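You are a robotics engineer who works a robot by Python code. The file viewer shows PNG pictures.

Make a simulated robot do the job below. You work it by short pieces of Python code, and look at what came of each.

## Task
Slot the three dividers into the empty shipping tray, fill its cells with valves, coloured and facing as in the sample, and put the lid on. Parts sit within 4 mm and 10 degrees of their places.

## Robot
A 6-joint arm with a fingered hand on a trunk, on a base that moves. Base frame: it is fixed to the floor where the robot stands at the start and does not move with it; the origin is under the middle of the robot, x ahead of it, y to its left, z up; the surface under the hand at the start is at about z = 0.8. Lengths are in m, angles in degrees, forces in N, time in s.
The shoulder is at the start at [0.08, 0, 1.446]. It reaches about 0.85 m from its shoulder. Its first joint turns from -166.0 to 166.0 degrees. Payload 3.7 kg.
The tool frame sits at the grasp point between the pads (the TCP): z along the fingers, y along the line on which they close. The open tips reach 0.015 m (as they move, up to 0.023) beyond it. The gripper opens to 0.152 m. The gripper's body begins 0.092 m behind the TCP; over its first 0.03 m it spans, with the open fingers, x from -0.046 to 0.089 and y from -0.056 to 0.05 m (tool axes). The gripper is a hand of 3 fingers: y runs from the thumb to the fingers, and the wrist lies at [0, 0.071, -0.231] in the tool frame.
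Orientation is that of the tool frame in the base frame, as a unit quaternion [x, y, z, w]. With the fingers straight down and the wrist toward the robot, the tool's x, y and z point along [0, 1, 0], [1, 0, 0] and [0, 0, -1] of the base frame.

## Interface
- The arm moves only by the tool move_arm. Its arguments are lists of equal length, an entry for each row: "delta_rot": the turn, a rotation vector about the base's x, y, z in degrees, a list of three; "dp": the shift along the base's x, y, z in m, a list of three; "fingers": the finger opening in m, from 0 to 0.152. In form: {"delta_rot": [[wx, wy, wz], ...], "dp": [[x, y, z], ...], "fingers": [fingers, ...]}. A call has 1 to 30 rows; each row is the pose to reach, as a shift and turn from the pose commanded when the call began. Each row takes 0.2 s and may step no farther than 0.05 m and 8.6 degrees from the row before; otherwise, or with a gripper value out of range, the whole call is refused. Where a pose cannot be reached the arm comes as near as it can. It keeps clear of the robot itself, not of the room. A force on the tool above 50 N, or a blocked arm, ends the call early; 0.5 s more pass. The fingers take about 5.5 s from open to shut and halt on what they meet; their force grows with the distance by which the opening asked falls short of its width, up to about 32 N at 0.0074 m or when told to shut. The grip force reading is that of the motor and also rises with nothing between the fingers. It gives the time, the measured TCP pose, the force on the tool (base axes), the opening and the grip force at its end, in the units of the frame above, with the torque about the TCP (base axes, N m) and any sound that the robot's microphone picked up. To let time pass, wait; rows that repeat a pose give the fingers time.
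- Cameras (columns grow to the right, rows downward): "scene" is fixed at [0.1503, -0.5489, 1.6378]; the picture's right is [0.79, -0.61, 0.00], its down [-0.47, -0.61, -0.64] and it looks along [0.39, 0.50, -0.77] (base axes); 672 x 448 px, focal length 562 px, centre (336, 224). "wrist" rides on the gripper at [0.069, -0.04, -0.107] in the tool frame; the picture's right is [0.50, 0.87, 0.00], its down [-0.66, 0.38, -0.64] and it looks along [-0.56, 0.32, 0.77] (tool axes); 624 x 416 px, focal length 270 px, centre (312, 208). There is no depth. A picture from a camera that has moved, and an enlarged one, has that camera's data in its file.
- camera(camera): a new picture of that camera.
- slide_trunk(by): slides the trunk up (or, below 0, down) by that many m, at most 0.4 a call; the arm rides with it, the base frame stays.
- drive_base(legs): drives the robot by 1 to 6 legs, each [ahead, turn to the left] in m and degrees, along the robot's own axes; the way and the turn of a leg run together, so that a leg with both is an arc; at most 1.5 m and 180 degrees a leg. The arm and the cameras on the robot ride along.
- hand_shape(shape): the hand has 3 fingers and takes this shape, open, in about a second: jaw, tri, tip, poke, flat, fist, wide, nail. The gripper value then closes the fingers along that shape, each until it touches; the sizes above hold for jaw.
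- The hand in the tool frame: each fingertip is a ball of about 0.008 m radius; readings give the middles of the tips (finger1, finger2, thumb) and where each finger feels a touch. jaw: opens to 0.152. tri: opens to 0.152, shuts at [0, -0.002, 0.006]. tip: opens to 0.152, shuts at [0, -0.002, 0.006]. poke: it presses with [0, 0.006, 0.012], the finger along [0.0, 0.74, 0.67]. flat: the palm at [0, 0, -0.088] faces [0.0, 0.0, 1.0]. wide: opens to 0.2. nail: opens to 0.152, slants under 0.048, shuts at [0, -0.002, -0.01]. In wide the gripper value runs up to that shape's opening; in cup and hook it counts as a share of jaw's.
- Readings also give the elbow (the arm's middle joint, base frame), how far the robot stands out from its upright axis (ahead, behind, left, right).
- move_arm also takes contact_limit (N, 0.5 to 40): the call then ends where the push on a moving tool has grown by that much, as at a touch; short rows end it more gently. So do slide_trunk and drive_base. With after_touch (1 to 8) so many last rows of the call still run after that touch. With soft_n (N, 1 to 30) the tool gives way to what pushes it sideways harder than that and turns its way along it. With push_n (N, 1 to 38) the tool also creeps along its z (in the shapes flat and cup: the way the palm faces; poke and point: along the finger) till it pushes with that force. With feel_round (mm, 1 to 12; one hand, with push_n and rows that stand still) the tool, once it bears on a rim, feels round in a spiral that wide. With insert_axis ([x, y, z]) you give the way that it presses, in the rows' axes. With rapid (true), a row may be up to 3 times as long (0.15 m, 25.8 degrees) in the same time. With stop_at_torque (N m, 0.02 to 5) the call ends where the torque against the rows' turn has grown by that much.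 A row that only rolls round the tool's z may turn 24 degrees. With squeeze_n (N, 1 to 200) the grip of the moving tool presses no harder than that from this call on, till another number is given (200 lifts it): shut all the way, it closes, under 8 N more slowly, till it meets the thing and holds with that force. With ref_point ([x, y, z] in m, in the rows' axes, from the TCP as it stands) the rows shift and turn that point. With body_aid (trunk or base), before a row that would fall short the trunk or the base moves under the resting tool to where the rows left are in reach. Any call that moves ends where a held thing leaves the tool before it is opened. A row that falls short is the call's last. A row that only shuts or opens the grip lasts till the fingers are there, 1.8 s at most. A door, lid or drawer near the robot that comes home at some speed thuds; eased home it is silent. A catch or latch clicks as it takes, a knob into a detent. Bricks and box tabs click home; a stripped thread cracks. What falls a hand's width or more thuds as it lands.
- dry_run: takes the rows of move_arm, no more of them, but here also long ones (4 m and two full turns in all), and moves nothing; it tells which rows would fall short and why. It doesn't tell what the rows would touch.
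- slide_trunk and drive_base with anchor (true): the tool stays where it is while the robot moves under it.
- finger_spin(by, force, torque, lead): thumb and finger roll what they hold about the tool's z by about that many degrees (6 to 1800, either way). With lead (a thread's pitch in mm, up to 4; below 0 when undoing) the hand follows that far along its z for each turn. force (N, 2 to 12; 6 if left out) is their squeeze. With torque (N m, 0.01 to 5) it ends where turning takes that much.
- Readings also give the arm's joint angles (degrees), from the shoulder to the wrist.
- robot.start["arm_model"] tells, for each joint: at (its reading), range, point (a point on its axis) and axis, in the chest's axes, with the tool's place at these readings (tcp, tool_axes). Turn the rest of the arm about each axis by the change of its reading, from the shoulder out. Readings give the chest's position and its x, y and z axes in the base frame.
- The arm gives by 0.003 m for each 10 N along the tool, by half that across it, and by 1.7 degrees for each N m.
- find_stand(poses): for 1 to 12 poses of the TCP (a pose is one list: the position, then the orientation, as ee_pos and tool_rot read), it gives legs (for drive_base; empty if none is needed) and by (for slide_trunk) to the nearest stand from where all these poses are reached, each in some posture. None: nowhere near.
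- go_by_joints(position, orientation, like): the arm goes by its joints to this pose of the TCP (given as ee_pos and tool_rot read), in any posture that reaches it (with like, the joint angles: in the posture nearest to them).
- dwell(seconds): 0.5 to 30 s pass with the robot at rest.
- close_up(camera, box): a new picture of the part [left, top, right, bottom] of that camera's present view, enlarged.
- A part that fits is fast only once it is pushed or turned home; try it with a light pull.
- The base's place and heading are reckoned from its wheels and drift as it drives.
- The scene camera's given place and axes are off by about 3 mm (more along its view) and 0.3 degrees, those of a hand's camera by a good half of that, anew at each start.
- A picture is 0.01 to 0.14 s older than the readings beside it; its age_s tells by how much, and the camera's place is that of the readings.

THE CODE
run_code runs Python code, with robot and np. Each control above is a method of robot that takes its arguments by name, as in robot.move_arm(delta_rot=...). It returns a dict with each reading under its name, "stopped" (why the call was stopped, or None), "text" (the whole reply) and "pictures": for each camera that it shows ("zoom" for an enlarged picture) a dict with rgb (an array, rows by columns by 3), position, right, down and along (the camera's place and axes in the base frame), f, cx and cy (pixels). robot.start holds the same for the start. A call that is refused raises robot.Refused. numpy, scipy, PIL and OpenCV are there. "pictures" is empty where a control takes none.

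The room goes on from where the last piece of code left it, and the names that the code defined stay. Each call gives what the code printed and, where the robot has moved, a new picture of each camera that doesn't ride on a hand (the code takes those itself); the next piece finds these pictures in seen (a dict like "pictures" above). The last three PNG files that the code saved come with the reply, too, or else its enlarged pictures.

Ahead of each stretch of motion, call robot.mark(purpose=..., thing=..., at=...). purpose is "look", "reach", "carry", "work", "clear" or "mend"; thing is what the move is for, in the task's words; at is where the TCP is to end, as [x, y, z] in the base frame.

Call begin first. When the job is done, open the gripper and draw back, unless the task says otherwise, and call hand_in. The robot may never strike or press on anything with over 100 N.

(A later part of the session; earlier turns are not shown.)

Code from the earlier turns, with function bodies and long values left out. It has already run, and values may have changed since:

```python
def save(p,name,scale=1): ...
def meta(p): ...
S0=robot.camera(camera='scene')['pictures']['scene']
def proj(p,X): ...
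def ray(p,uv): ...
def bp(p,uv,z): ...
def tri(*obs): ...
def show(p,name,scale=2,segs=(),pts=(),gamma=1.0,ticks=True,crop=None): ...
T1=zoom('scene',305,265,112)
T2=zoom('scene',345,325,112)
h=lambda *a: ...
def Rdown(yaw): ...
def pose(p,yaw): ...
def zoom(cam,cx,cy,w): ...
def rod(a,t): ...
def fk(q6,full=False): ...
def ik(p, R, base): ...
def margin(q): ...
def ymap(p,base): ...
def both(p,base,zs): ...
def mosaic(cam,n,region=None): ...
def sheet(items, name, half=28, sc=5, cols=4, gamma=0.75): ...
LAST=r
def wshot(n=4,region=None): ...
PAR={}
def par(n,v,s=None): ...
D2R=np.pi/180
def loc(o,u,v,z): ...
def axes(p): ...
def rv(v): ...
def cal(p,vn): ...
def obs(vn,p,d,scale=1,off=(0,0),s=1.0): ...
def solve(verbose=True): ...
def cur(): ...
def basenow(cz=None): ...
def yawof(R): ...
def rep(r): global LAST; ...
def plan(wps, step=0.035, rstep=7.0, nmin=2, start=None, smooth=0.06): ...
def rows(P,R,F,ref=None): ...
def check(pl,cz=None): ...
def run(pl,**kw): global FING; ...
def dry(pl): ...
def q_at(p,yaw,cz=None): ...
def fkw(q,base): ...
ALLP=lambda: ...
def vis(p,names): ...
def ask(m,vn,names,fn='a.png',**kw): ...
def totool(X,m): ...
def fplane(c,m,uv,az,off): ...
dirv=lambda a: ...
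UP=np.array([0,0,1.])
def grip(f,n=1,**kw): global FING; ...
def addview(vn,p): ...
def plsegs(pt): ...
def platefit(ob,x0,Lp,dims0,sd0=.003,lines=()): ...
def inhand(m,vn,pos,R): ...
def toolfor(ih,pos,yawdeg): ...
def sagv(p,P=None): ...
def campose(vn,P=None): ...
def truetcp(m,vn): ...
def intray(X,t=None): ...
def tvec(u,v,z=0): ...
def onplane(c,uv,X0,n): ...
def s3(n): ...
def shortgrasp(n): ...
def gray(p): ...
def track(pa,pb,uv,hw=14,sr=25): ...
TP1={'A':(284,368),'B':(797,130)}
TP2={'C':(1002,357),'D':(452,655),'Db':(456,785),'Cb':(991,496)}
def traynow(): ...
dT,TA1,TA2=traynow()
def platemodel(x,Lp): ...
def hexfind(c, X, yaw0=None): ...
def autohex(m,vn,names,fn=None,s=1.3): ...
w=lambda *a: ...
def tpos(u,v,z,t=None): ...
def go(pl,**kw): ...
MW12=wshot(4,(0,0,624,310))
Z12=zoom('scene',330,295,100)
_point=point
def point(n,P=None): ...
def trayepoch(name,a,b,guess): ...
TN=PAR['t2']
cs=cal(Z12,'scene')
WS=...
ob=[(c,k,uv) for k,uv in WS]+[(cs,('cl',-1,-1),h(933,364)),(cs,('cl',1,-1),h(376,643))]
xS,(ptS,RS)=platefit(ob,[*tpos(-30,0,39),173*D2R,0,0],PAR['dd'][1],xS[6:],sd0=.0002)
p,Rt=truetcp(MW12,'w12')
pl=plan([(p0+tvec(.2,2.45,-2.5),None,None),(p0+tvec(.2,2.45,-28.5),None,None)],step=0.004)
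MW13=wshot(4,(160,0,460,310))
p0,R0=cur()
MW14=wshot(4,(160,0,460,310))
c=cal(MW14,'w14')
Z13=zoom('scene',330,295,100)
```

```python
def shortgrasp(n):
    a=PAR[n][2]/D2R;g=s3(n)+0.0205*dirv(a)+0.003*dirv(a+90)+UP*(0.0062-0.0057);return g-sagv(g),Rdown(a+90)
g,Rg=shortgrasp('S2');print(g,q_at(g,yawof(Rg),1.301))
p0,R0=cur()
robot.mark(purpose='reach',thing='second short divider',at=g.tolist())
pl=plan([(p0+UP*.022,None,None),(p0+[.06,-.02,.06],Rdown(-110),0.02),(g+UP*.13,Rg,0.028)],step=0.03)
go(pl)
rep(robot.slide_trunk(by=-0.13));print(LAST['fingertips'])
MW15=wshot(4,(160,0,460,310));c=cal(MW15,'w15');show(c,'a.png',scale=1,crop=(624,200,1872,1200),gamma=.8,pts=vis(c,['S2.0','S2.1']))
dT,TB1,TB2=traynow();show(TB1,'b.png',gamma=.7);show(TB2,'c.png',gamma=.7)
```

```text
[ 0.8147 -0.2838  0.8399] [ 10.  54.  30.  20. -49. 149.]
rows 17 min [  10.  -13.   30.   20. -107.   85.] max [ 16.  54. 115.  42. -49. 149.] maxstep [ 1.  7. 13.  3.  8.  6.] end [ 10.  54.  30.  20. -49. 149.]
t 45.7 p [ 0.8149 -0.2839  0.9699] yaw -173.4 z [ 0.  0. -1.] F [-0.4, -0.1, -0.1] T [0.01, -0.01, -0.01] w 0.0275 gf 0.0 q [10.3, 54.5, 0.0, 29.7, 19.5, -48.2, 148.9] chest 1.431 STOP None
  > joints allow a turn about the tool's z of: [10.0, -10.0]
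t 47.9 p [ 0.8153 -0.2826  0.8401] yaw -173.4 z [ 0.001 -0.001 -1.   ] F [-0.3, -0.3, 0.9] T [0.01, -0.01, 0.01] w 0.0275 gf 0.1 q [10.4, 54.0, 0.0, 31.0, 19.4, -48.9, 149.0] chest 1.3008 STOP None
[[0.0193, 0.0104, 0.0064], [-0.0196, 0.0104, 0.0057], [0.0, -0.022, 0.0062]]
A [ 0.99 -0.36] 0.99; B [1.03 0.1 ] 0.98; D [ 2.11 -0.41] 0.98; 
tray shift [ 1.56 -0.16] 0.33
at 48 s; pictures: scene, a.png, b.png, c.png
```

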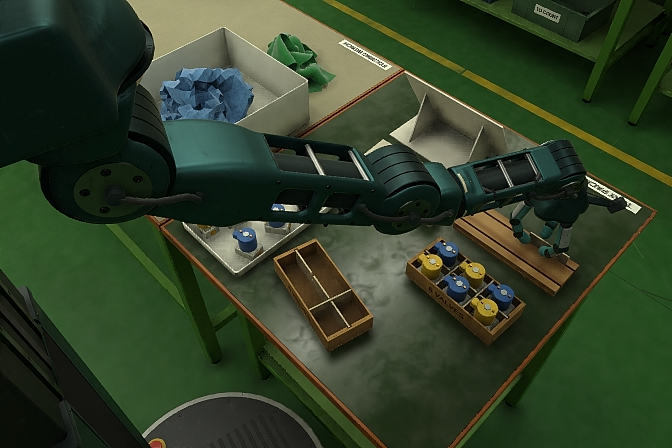

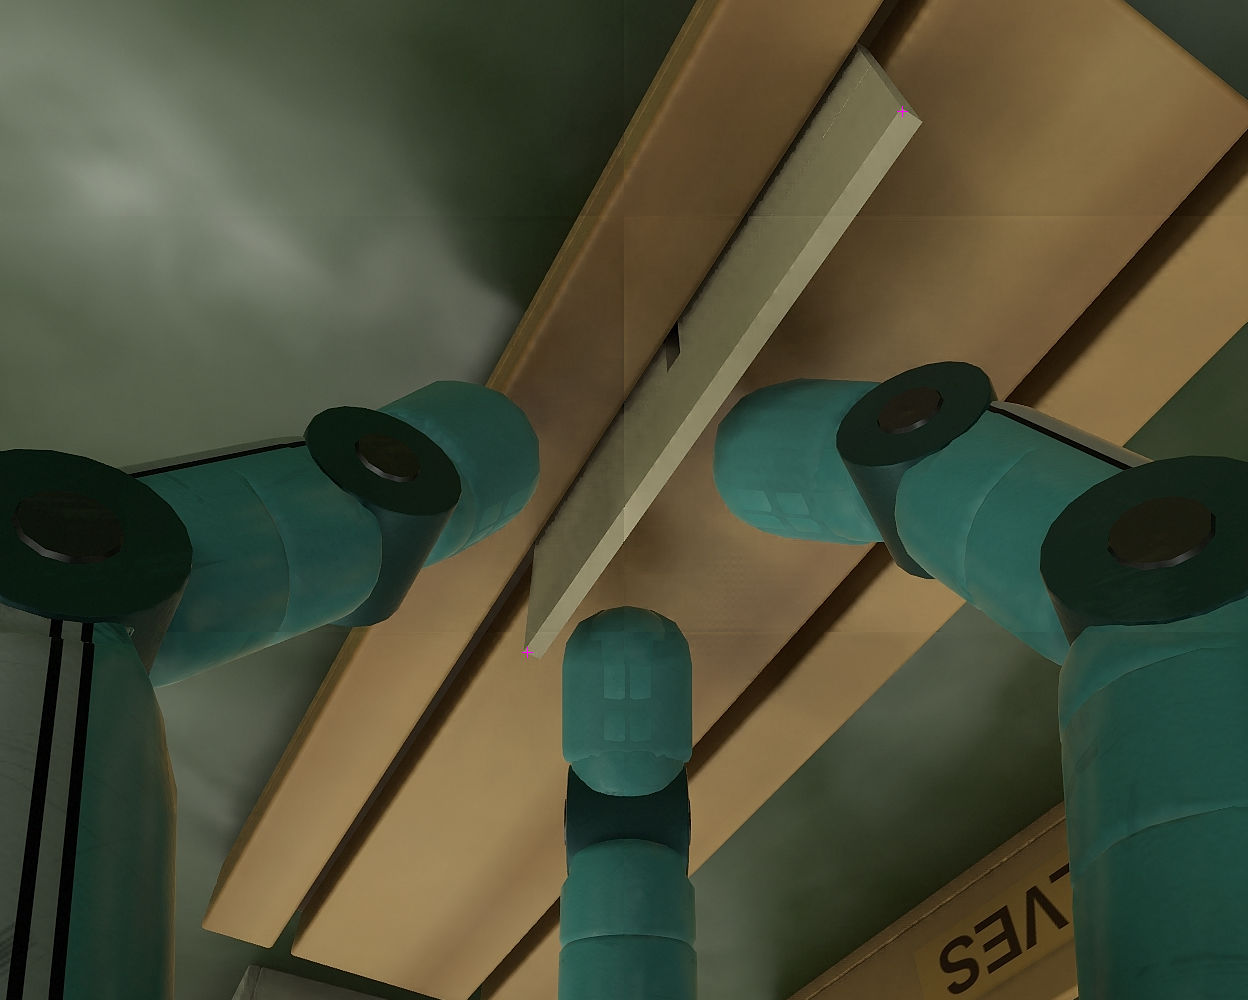

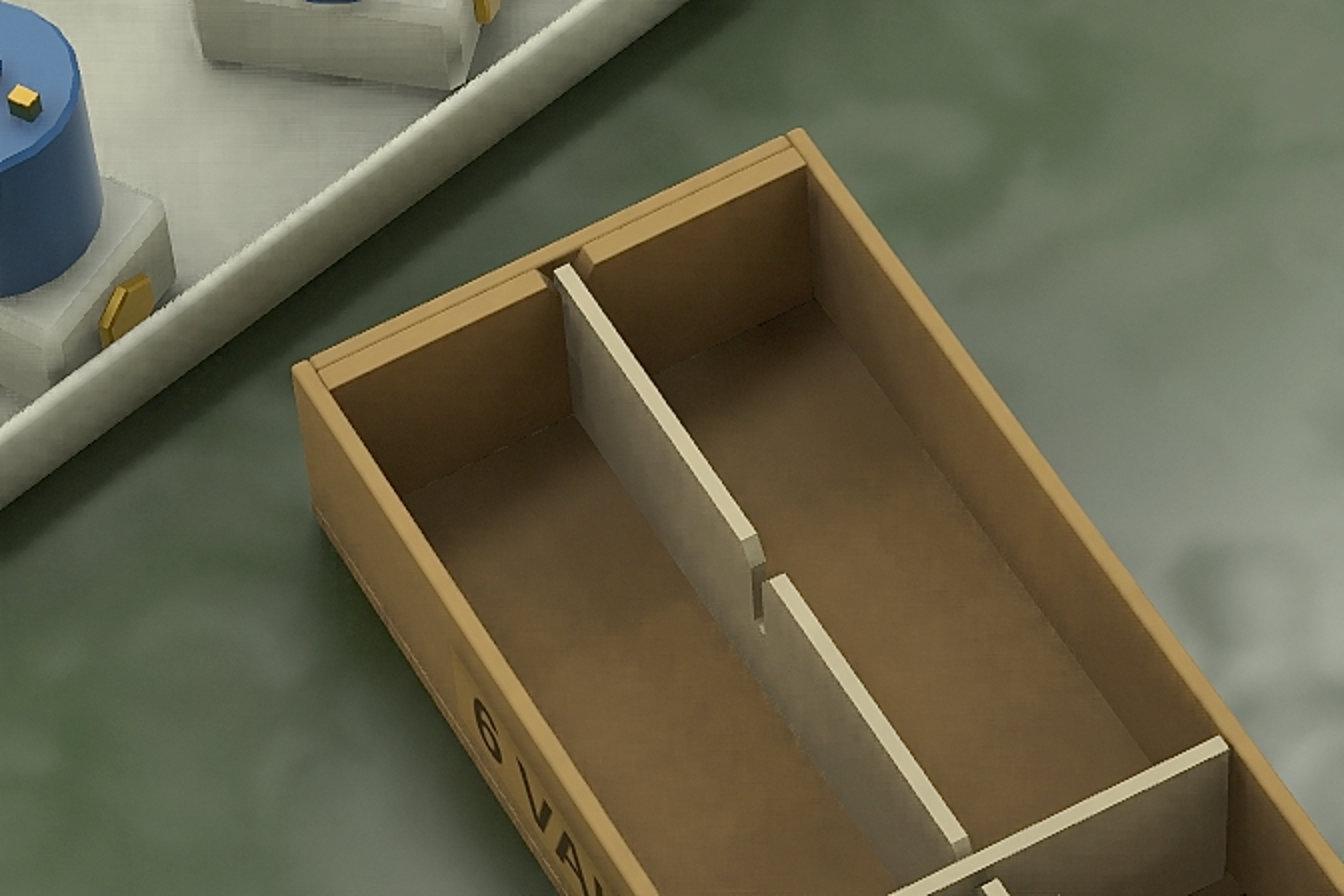

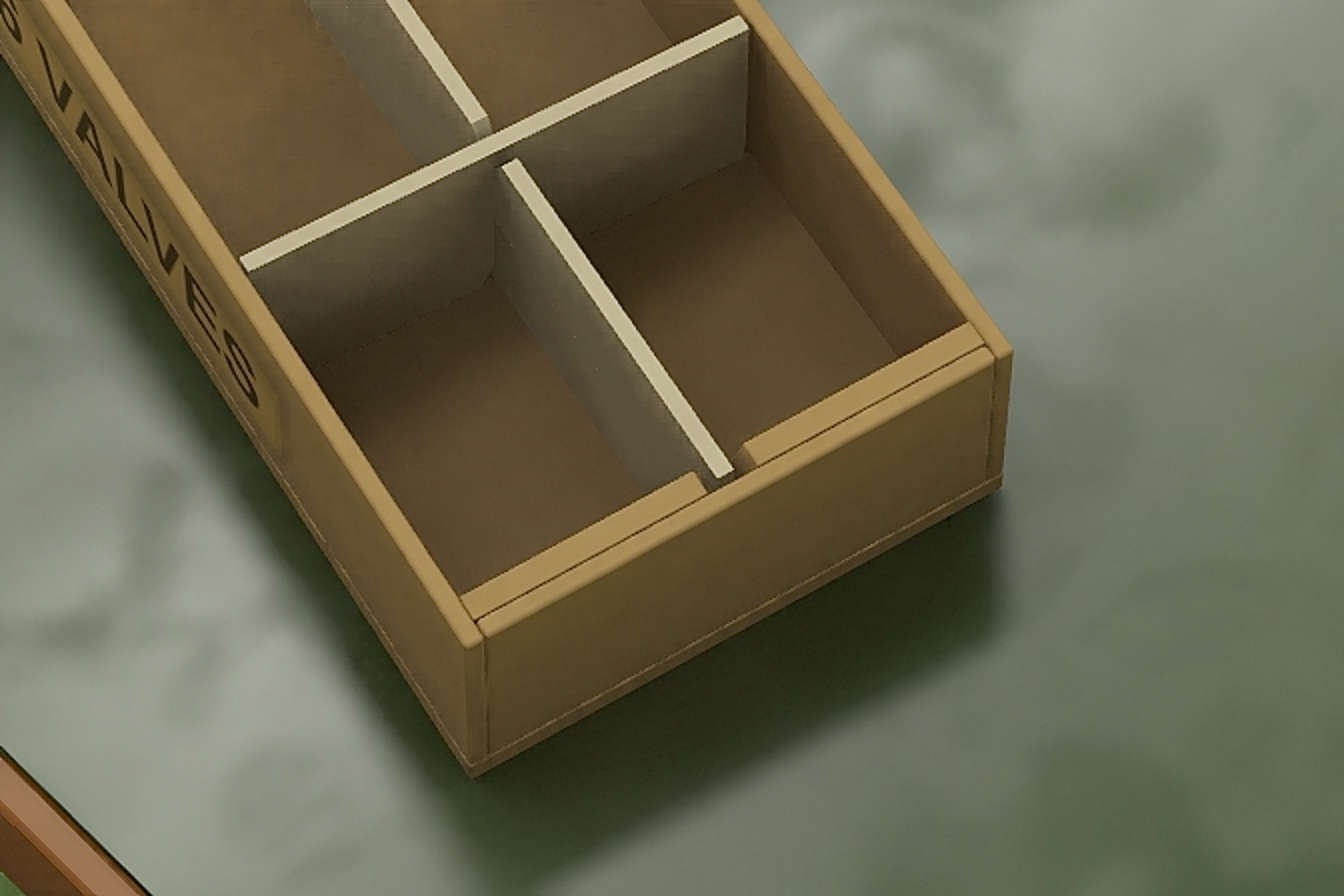

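```python
obs('w15',MW15,{'S2.1':(911,115),'S2.0':(533,656)},1,(624,200))
trayepoch('t3',TB1,TB2,PAR['t']+dT);par('M3',PAR['t']+dT,1)
obs('scene',TB1,{'M3.0':(562,266),'M3.1':(749,537),'M3.2':(778,578),'t3.Ag':(542,286),'t3.Bg':(594,263)},2);obs('scene',TB2,{'M3.3':(479,120),'M3.4':(510,162),'M3.5':(726,474),'t3.Dg':(695,472),'t3.Cg':(744,445),'t3.C':(1014,350)},2)
solve(['t3','M3','v_w15']);TN=PAR['t3']
p,Rt=truetcp(MW15,'w15');e=Rt.inv().apply(s3('S2')-p);print('plate in tool',e)
d=Rt.apply(e-[0.0205,-0.0027,0.0005]);print(d)
if np.linalg.norm(d)<0.003:
    r=rep(robot.move_arm(dp=[d.tolist()]*2,delta_rot=[[0,0,0]]*2,fingers=[0.024,0.0],squeeze_n=14));FING=0.0;print(r['fingertips'])
    m=wshot(4,(160,0,460,310));show(m,'a.png',scale=.8,crop=(624,200,1872,1100),gamma=.8)
```

```text
rms 0.55 [('w3', 'L.2', array([3.9, 0.6])), ('w9', 'lid.C', array([-1.,  3.]))]
t3 [ 446.47 -122.19   83.23] +- [0.46 0.45 0.11]
M3 [ 446.19 -122.32   83.16] +- [0.46 0.45 0.14]
v_w15 [ 0.41  0.18 -0.22  0.   -0.03 -0.01] +- [0.32 0.32 0.34 0.08 0.08 0.07]
plate in tool [ 0.0217 -0.0016  0.0003]
[-0.001  -0.0014  0.0002]
t 49.8 p [ 0.813  -0.2838  0.8394] yaw -173.4 z [ 0.001 -0.001 -1.   ] F [0.9, -0.6, -0.4] T [-0.01, -0.02, -0.01] w 0.002 gf 13.9 q [10.6, 53.7, 0.0, 31.5, 19.4, -49.1, 148.9] chest 1.3007 STOP None
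  > touch: [[0.0049, 0.0002, 0.0048], [-0.0041, 0.0007, 0.005], [-0.0003, -0.0047, 0.0063]]
  > joints allow a turn about the tool's z of: [10.0, -10.0]
[[0.0061, 0.0037, 0.0044], [-0.0061, 0.0044, 0.0049], [0.0003, -0.0102, 0.0058]]
at 50 s; pictures: scene, a.png
```

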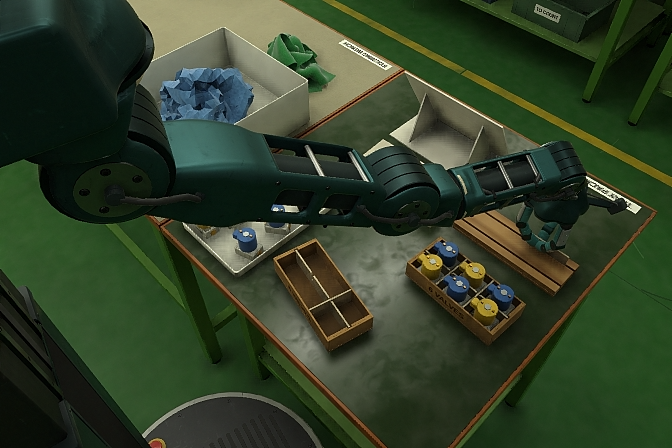

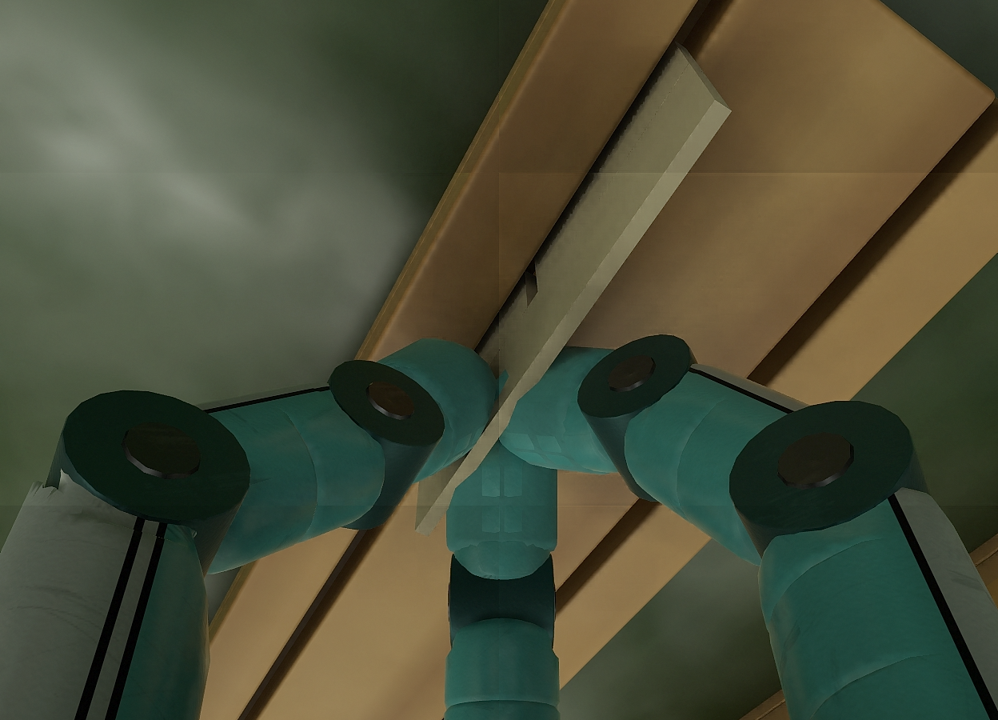

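```python
robot.mark(purpose='carry',thing='second short divider',at=[0.431,-0.093,0.848])
rep(robot.slide_trunk(by=0.11));print(LAST['fingertips'])
MW16=wshot(4,(160,0,624,310));c=cal(MW16,'w16');show(c,'a.png',scale=1.5,crop=(900,150,1700,950),gamma=.8)
uv=proj(S0,cur()[0]+[.008,-.016,-.015]);Z16=zoom('scene',uv[0],uv[1],75);show(Z16,'b.png',gamma=.7)
show(c,'c.png',scale=.5,crop=(0,0,2496,1248),gamma=.8,pts=vis(c,ALLP()))
```

```text
t 51.7 p [ 0.8132 -0.2852  0.9489] yaw -173.4 z [ 0.001 -0.001 -1.   ] F [0.1, 0.0, 0.5] T [0.01, 0.02, 0.01] w 0.002 gf 13.9 q [10.6, 53.6, 0.0, 31.7, 19.4, -49.2, 148.9] chest 1.4109 STOP None
  > touch: [[0.0043, 0.0004, 0.0052], [-0.0035, 0.0009, 0.0047], [0.0003, -0.0047, 0.0056]]
[[0.0061, 0.0037, 0.0044], [-0.0061, 0.0044, 0.0049], [0.0003, -0.0102, 0.0058]]
at 52 s; pictures: scene, a.png, b.png, c.png
```

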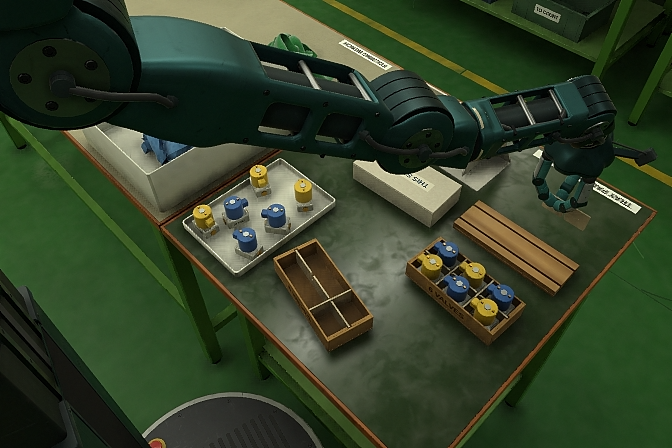

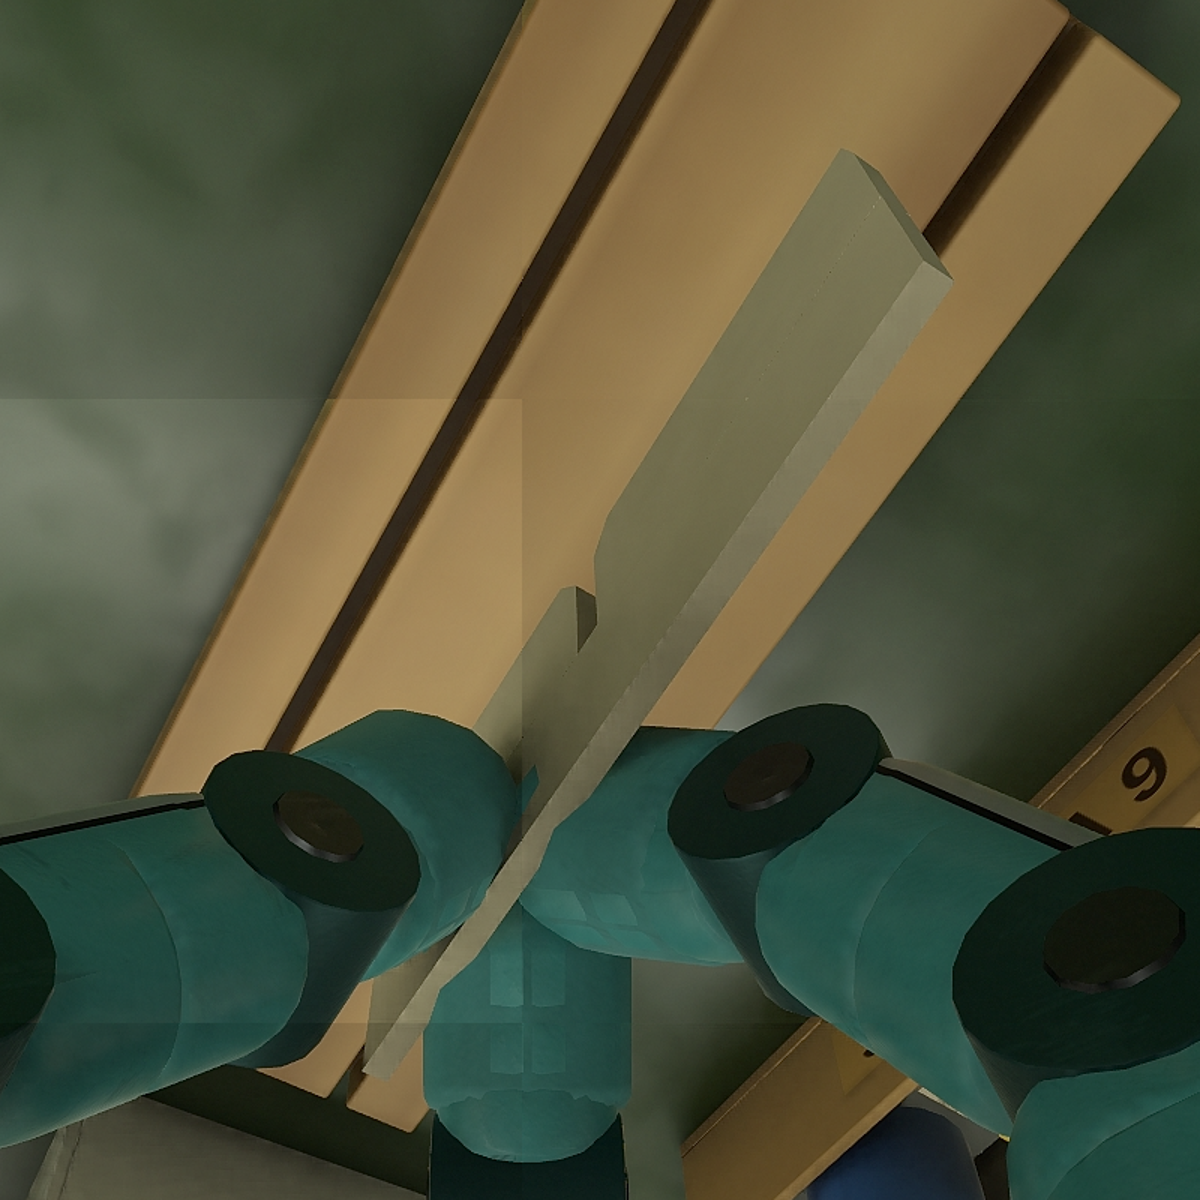

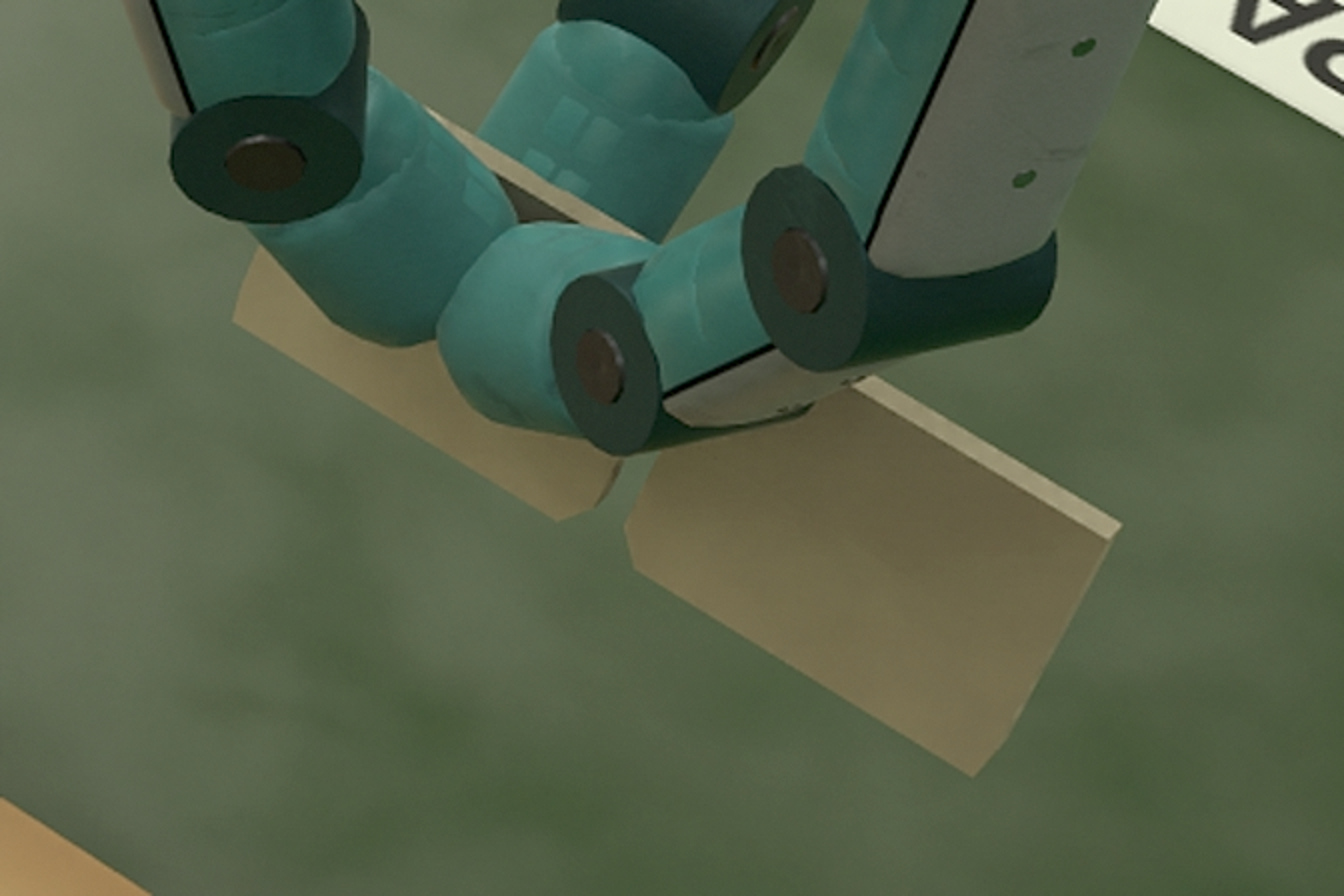

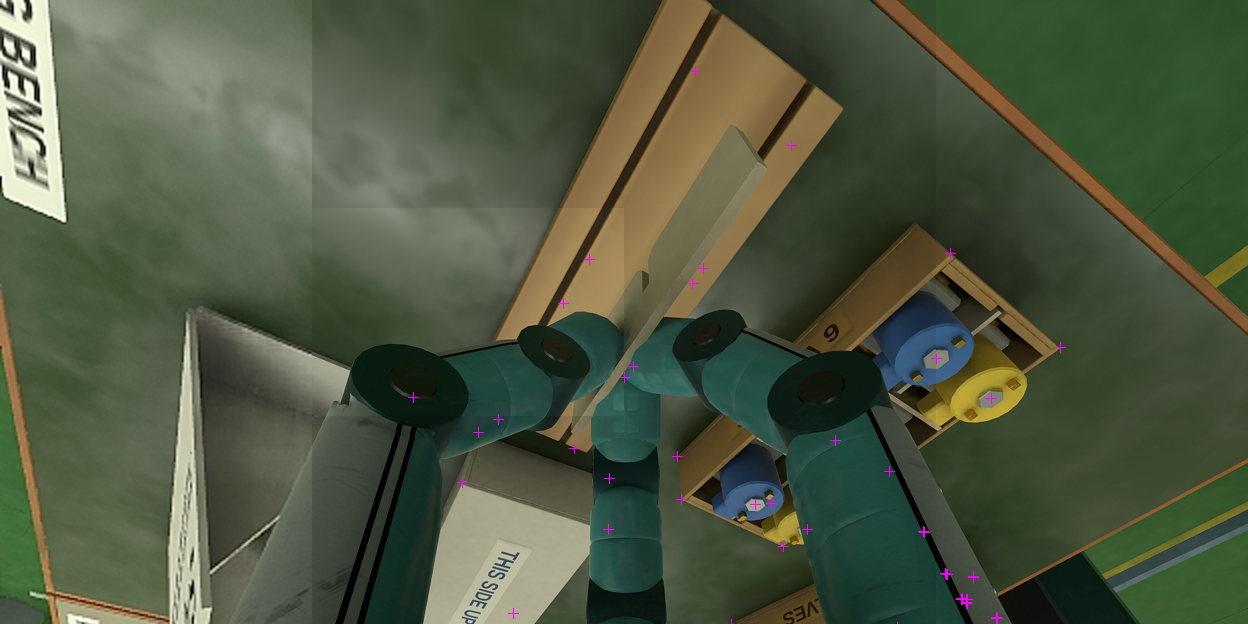

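```python
obs('w16',MW16,autohex(MW16,'w16',['h.1','h.4','h.5']),s=1.5);solve(['v_w16']);TN=PAR['t3']
c=cal(MW16,'w16');cs=cal(Z16,'scene')
WS=[(('top',-1,1),w(924,259)),(('top',-1,-1),w(954,281)),(('top',1,1),w(363,1071)),(('top',1,-1),w(387,1080)),(('cl',-1,1),w(842,148)),(('bm',-1,1),w(606,518)),(('bm',1,1),w(562,589))]
ob=[(c,k,uv) for k,uv in WS]+[(cs,('top',-1,-1),h(1107,541)),(cs,('top',-1,1),h(1123,525)),(cs,('cl',-1,-1),h(973,778)),(cs,('cl',1,-1),h(232,321)),(cs,('bm',1,-1),h(558,522)),(cs,('bm',-1,-1),h(635,569))]
xS,(ptS,RS)=platefit(ob,[.82,-.3,.949,96.5*D2R,0,0],PAR['dd'][1],xS[6:],sd0=.0003)
IH=inhand(MW16,'w16',xS[:3],RS);print(IH[0])
nt=(point('M3.1')+point('M3.2'))/2;nt[2]=PAR['z0'][0]+PAR['td'][2]
g,Rg=toolfor(IH,nt+UP*.039,PAR['M3'][2]/D2R+90);g-=sagv(g);print(g,yawof(Rg),Rg.apply([0,0,1]))
assert abs(xS[4])<.1 and abs(xS[5])<.12
pl=plan([(g+[0.008,-0.002,0.03],Rg,None),(g+UP*.012,None,None),(g,None,None)],step=0.028)
go(pl)
MW17=wshot(4,(0,0,624,310));c=cal(MW17,'w17');show(c,'a.png',scale=1.5,crop=(900,150,1700,950),gamma=.8)
Z17=zoom('scene',315,275,100);show(Z17,'b.png',gamma=.7)
show(c,'c.png',scale=.8,crop=(400,0,2100,1248),gamma=.8)
```

```text
h.1 [-1.   1.9] area 81; h.4 [0.4 1.3] area 78; h.5 [0.2 1.5] area 82; 
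rms 0.55 [('w3', 'L.2', array([3.8, 0.6])), ('w9', 'lid.C', array([-1.,  3.]))]
v_w16 [ 0.   -0.07 -0.15 -0.01 -0.02  0.01] +- [0.39 0.36 0.4  0.07 0.07 0.07]
pos [ 0.818  -0.3042  0.9493] ang [96.57 -0.12  0.55] dims [0.0341 0.0005 0.003  0.0026 0.    ] sd [0.1  0.08 0.14] [0.12 0.14 0.23] res [ 0.  -0.1  0.5 -0.2  0.2 -1.2  0.7 -0.3  0.  -0.   0.9 -1.  -0.  -0.3  0.2 -0.6 -0.3 -0.3 -0.2 -0.2 -0.3 -0.8 -0.8 -0.9 -0.6 -0.5  0.7  0.7  0.
 -0.2  0. ]
[ 0.0194 -0.0025 -0.0012]
[ 0.4302 -0.0928  0.8745] -96.75973328143675 [ 0.0051  0.0106 -0.9999]
rows 19 min [   2.  -14.   42.   19. -107.   99.] max [ 10.  49. 124.  43. -55. 149.] maxstep [ 1.  8. 14.  2.  8.  4.] end [   2.  -14.  119.   42. -102.   99.]
t 56.0 p [ 0.4299 -0.0942  0.874 ] yaw -96.9 z [ 0.005  0.012 -1.   ] F [-0.5, 0.3, -0.4] T [-0.02, -0.02, 0.02] w 0.0018 gf 14.0 q [2.3, -14.6, 0.0, 119.2, 41.7, -101.6, 98.6] chest 1.4109 STOP None
  > touch: [[0.0039, 0.0003, 0.0064], [-0.0038, -0.0003, 0.0061], [-0.0004, -0.005, 0.0055]]
  > joints allow a turn about the tool's z of: [40.0, -20.0]
at 56 s; pictures: scene, a.png, b.png, c.png
```

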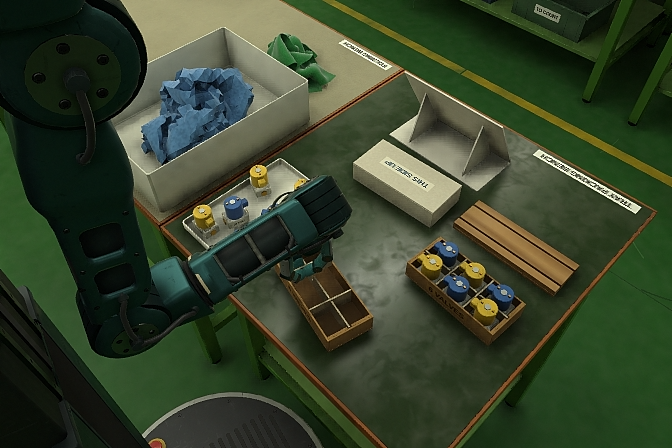

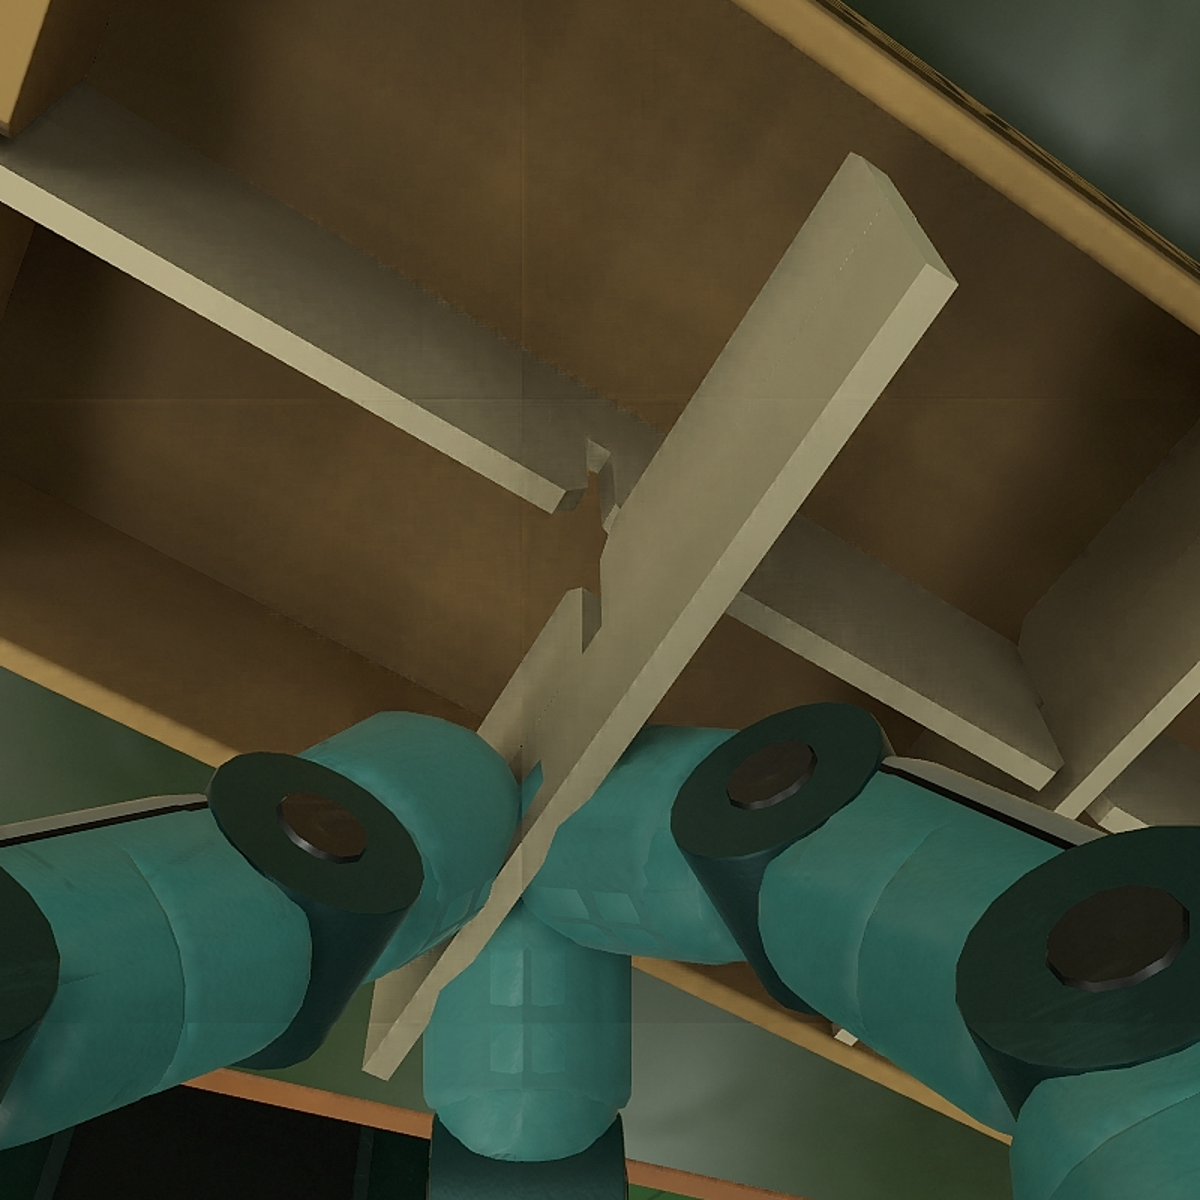

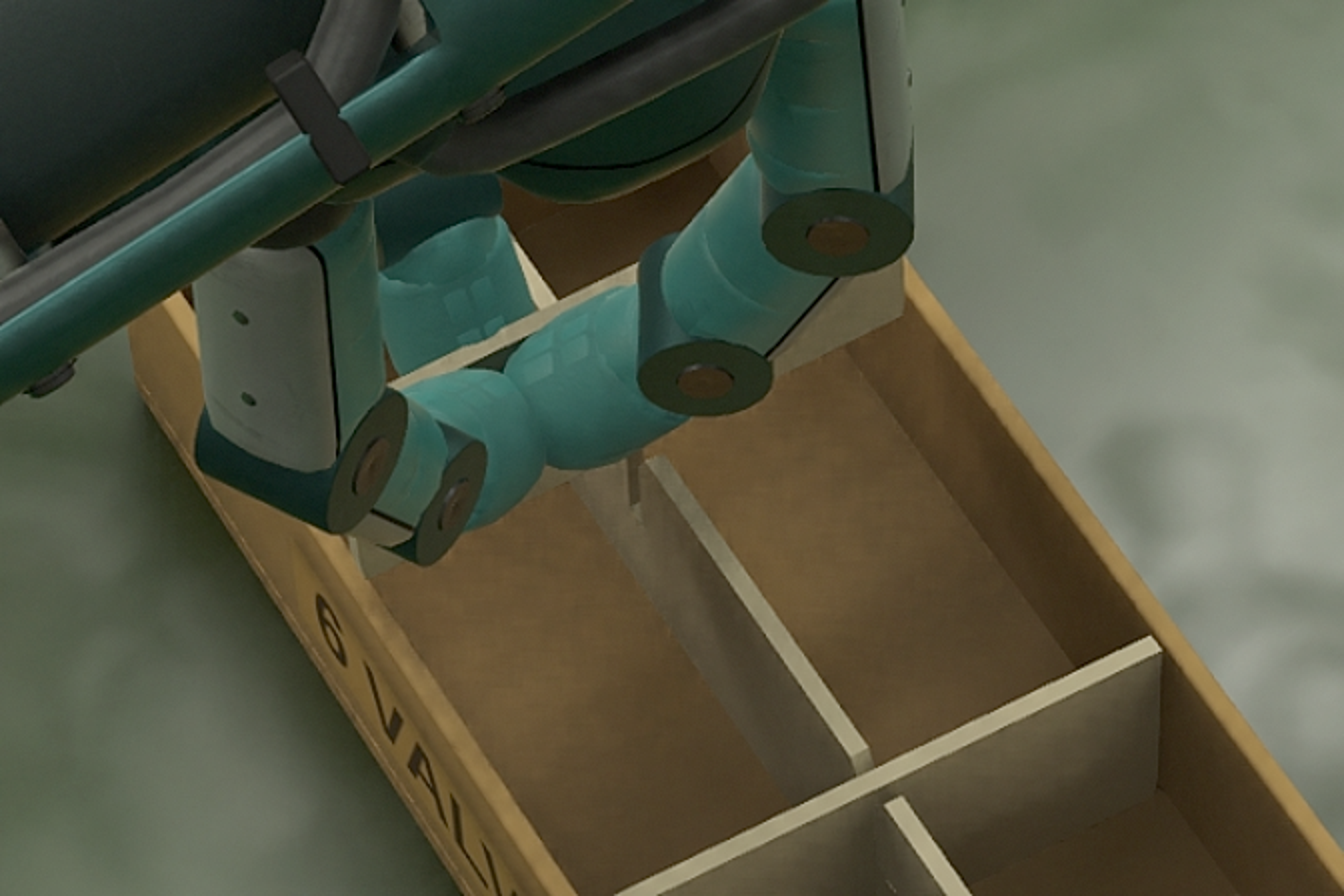

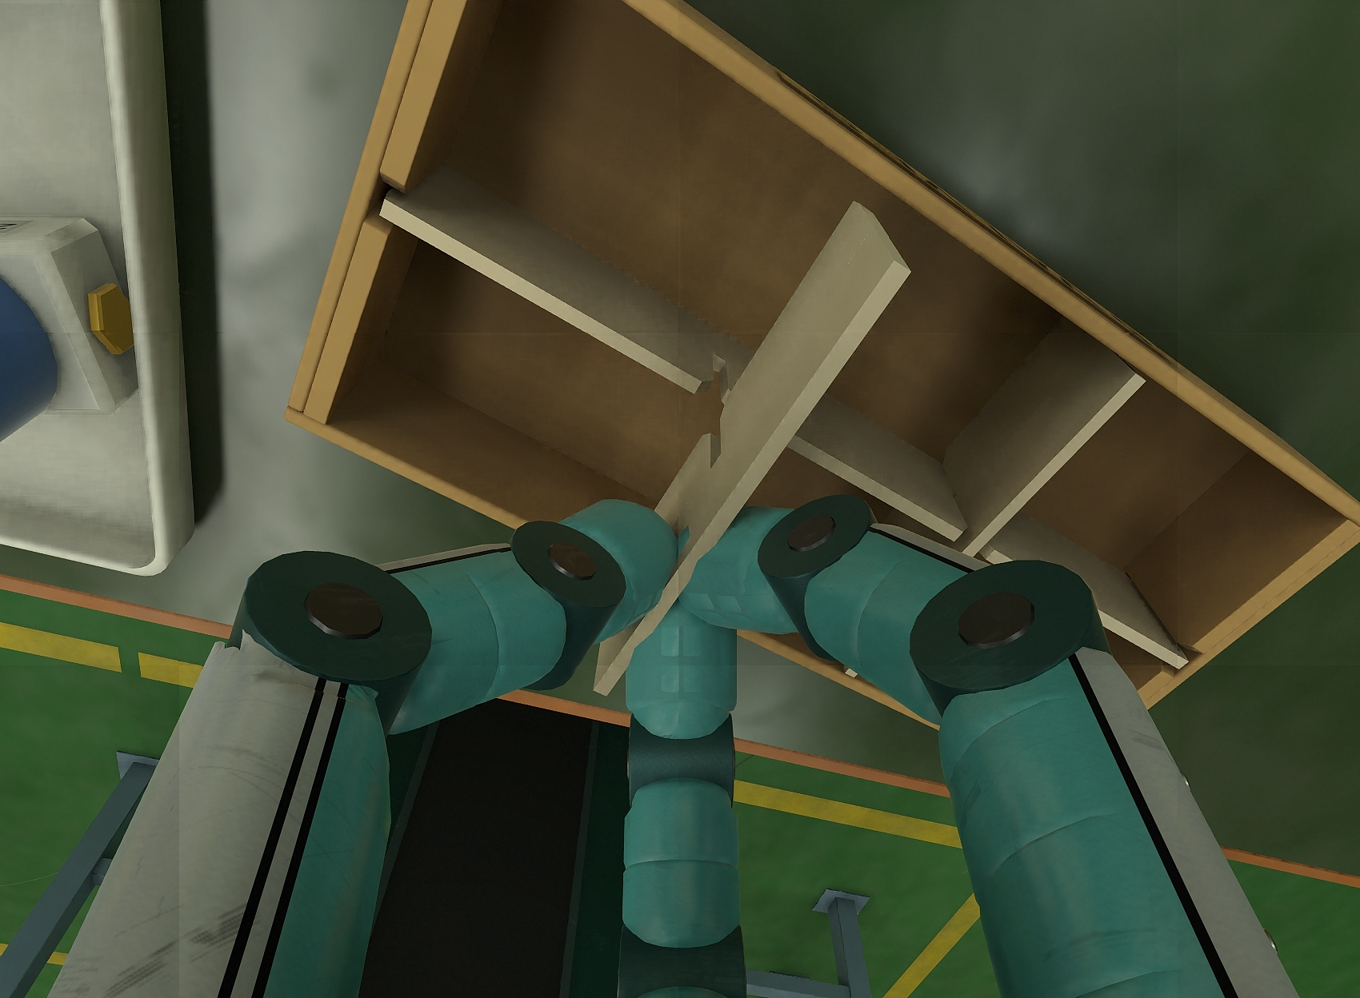

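```python
obs('w17',MW17,{'M3.1':(559,502),'M3.3':(1047,781),'M3.4':(1107,815)},1.5,(900,150))
obs('w17',MW17,{'M3.0':(383,207),'M3.5':(1183,665),'t3.Bg':(407,185),'t3.Ag':(391,231),'t3.A':(283,419)},.8,(400,0))
solve(['t3','M3','v_w17']);TN=PAR['t3']
c=cal(MW17,'w17');cs=cal(Z17,'scene')
WS=[(('top',-1,1),w(927,263)),(('top',-1,-1),w(959,285)),(('top',1,1),w(362,1071)),(('top',1,-1),w(386,1081)),(('cl',-1,1),w(852,151)),(('bm',1,1),w(568,591))]
ob=[(c,k,uv) for k,uv in WS]+[(cs,('cl',-1,-1),h(903,315)),(cs,('cl',1,-1),h(365,582))]
xS,(ptS,RS)=platefit(ob,[*tpos(30,0,39),173*D2R,0,0],PAR['dd'][1],xS[6:],sd0=.0002)
for k in [('cl',1,0),('cl',-1,0),('bm',0,0),('top',1,0),('top',-1,0),('top',0,0)]:print(k,intray(ptS(k),TN))
print('notch',intray((point('M3.1')+point('M3.2'))/2,TN))
p,Rt=truetcp(MW17,'w17');print([intray(p+Rt.apply(t),TN) for t in LAST['fingertips']])
```

```text
rms 0.59 [('w3', 'L.2', array([3.9, 0.6])), ('w9', 'lid.C', array([-1.,  3.])), ('scene', 't3.Ag', array([ 3.7, -0.3])), ('w17', 't3.Ag', array([-1.1,  2.5]))]
t3 [ 446.8  -122.35   83.07] +- [0.39 0.38 0.1 ]
M3 [ 446.13 -122.41   83.19] +- [0.39 0.38 0.11]
v_w17 [-0.07  0.16  0.19  0.03  0.    0.09] +- [0.33 0.33 0.34 0.07 0.08 0.07]
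pos [ 0.4473 -0.0937  0.874 ] ang [172.96   0.48   1.29] dims [0.0342 0.0004 0.003  0.0026 0.    ] sd [0.1  0.11 0.19] [0.12 0.18 0.28] res [-0.2 -0.1 -0.1  0.1 -0.1 -0.7  0.7  0.   0.3  0.3  0.6  0.1 -0.6 -0.2 -0.5 -0.4  0.5 -0.2  0.   0.3  0. ]
('cl', 1, 0) [ 27.85 -41.95   2.66]
('cl', -1, 0) [27.7  36.64  3.31]
('bm', 0, 0) [27.77 -2.65  2.98]
('top', 1, 0) [ 28.61 -42.66  36.84]
('top', -1, 0) [28.46 36.78 37.5 ]
('top', 0, 0) [28.54 -2.94 37.17]
notch [29.67 -0.71 -0.03]
[array([ 22.05, -13.6 ,  32.23]), array([ 22.12, -26.4 ,  32.19]), array([ 36.24, -19.93,  31.79])]
at 56 s; pictures: none, as the robot has not moved
```

```python
p0,R0=cur()
pl=plan([(p0+tvec(1.4,2.1,-0.8),None,None),(p0+tvec(1.4,2.1,-27.5),None,None)],step=0.004)
r=run(pl,contact_limit=3)
m=wshot(4,(160,0,460,310));show(m,'a.png',scale=1.2,crop=(900,150,1700,950),gamma=.8)
```

```text
t 58.5 p [ 0.4305 -0.0913  0.848 ] yaw -96.9 z [ 0.005  0.012 -1.   ] F [-0.2, 0.6, -0.5] T [0.0, 0.01, -0.02] w 0.0018 gf 14.0 q [1.9, -14.5, 0.0, 113.5, 41.1, -97.2, 95.1] chest 1.4109 STOP None
  > touch: [[0.0055, -0.0001, 0.0057], [-0.0038, -0.0006, 0.0055], [-0.0002, -0.0051, 0.0058]]
  > joints allow a turn about the tool's z of: [40.0, -30.0]
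at 59 s; pictures: scene, a.png
```

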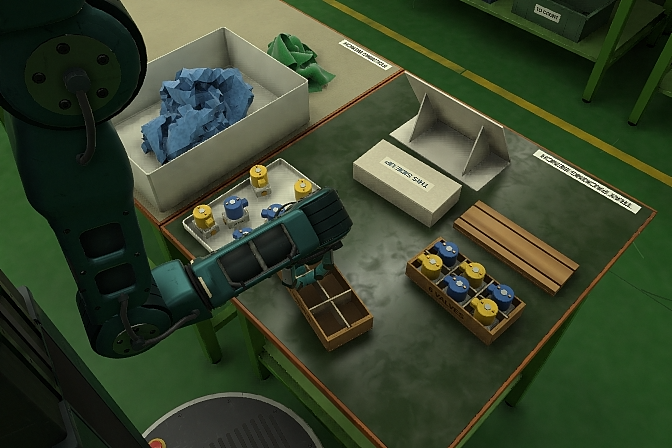

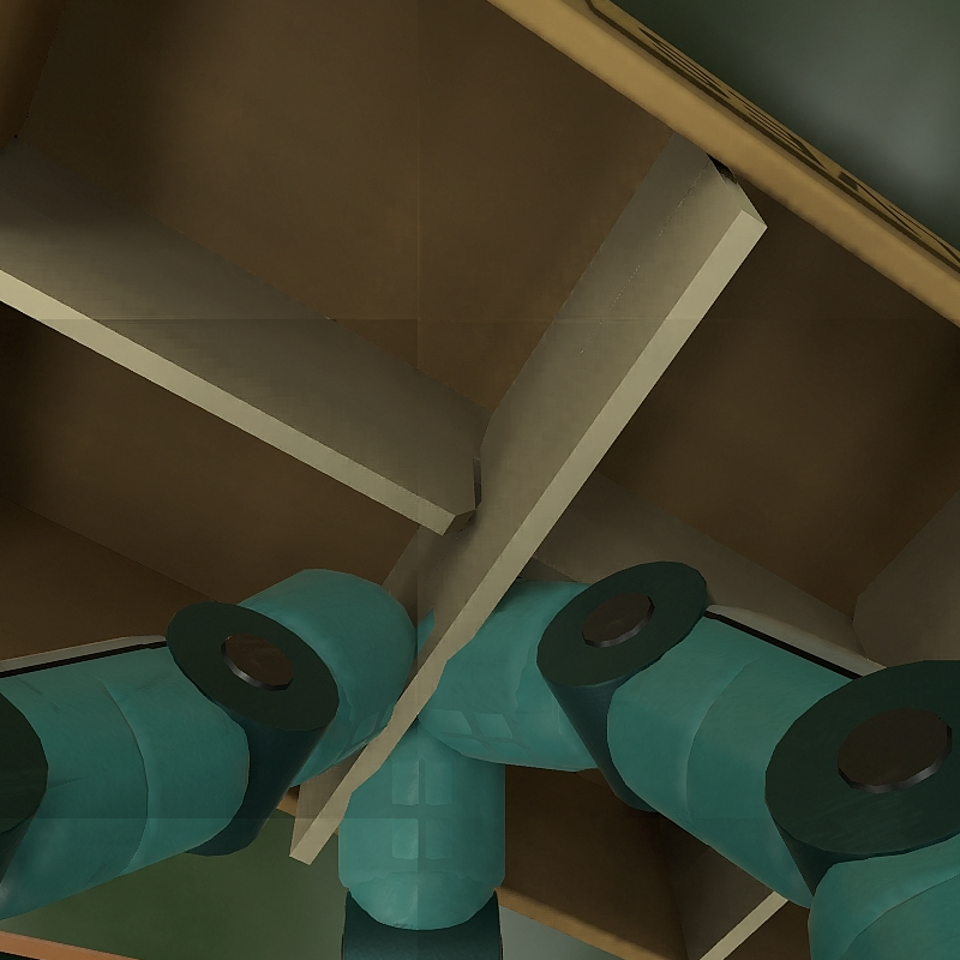

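```python
p0,R0=cur()
robot.mark(purpose='clear',thing='second short divider',at=(p0+UP*.06).tolist())
grip(0.010)
MW18=wshot(4,(160,0,460,310));show(MW18,'a.png',scale=1.2,crop=(900,150,1700,950),gamma=.8)
Z18=zoom('scene',315,275,100);show(Z18,'b.png',gamma=.7,scale=1.5)
print(LAST['trunk travel left (down, up)'])
```

```text
t 60.1 p [ 0.4305 -0.0912  0.8482] yaw -96.9 z [ 0.005  0.012 -1.   ] F [0.2, 0.1, 0.3] T [0.0, 0.02, 0.01] w 0.0098 gf 0.0 q [1.9, -14.5, 0.0, 113.6, 41.1, -97.2, 95.2] chest 1.4109 STOP None
  > mean force: [-0.17, -0.04, -0.23]
  > joints allow a turn about the tool's z of: [40.0, -30.0]
tips [[0.0109, 0.006, 0.0058], [-0.0096, 0.0055, 0.0047], [0.0, -0.0128, 0.0067]]
[-0.771, 0.069]
at 60 s; pictures: scene, a.png, b.png
```

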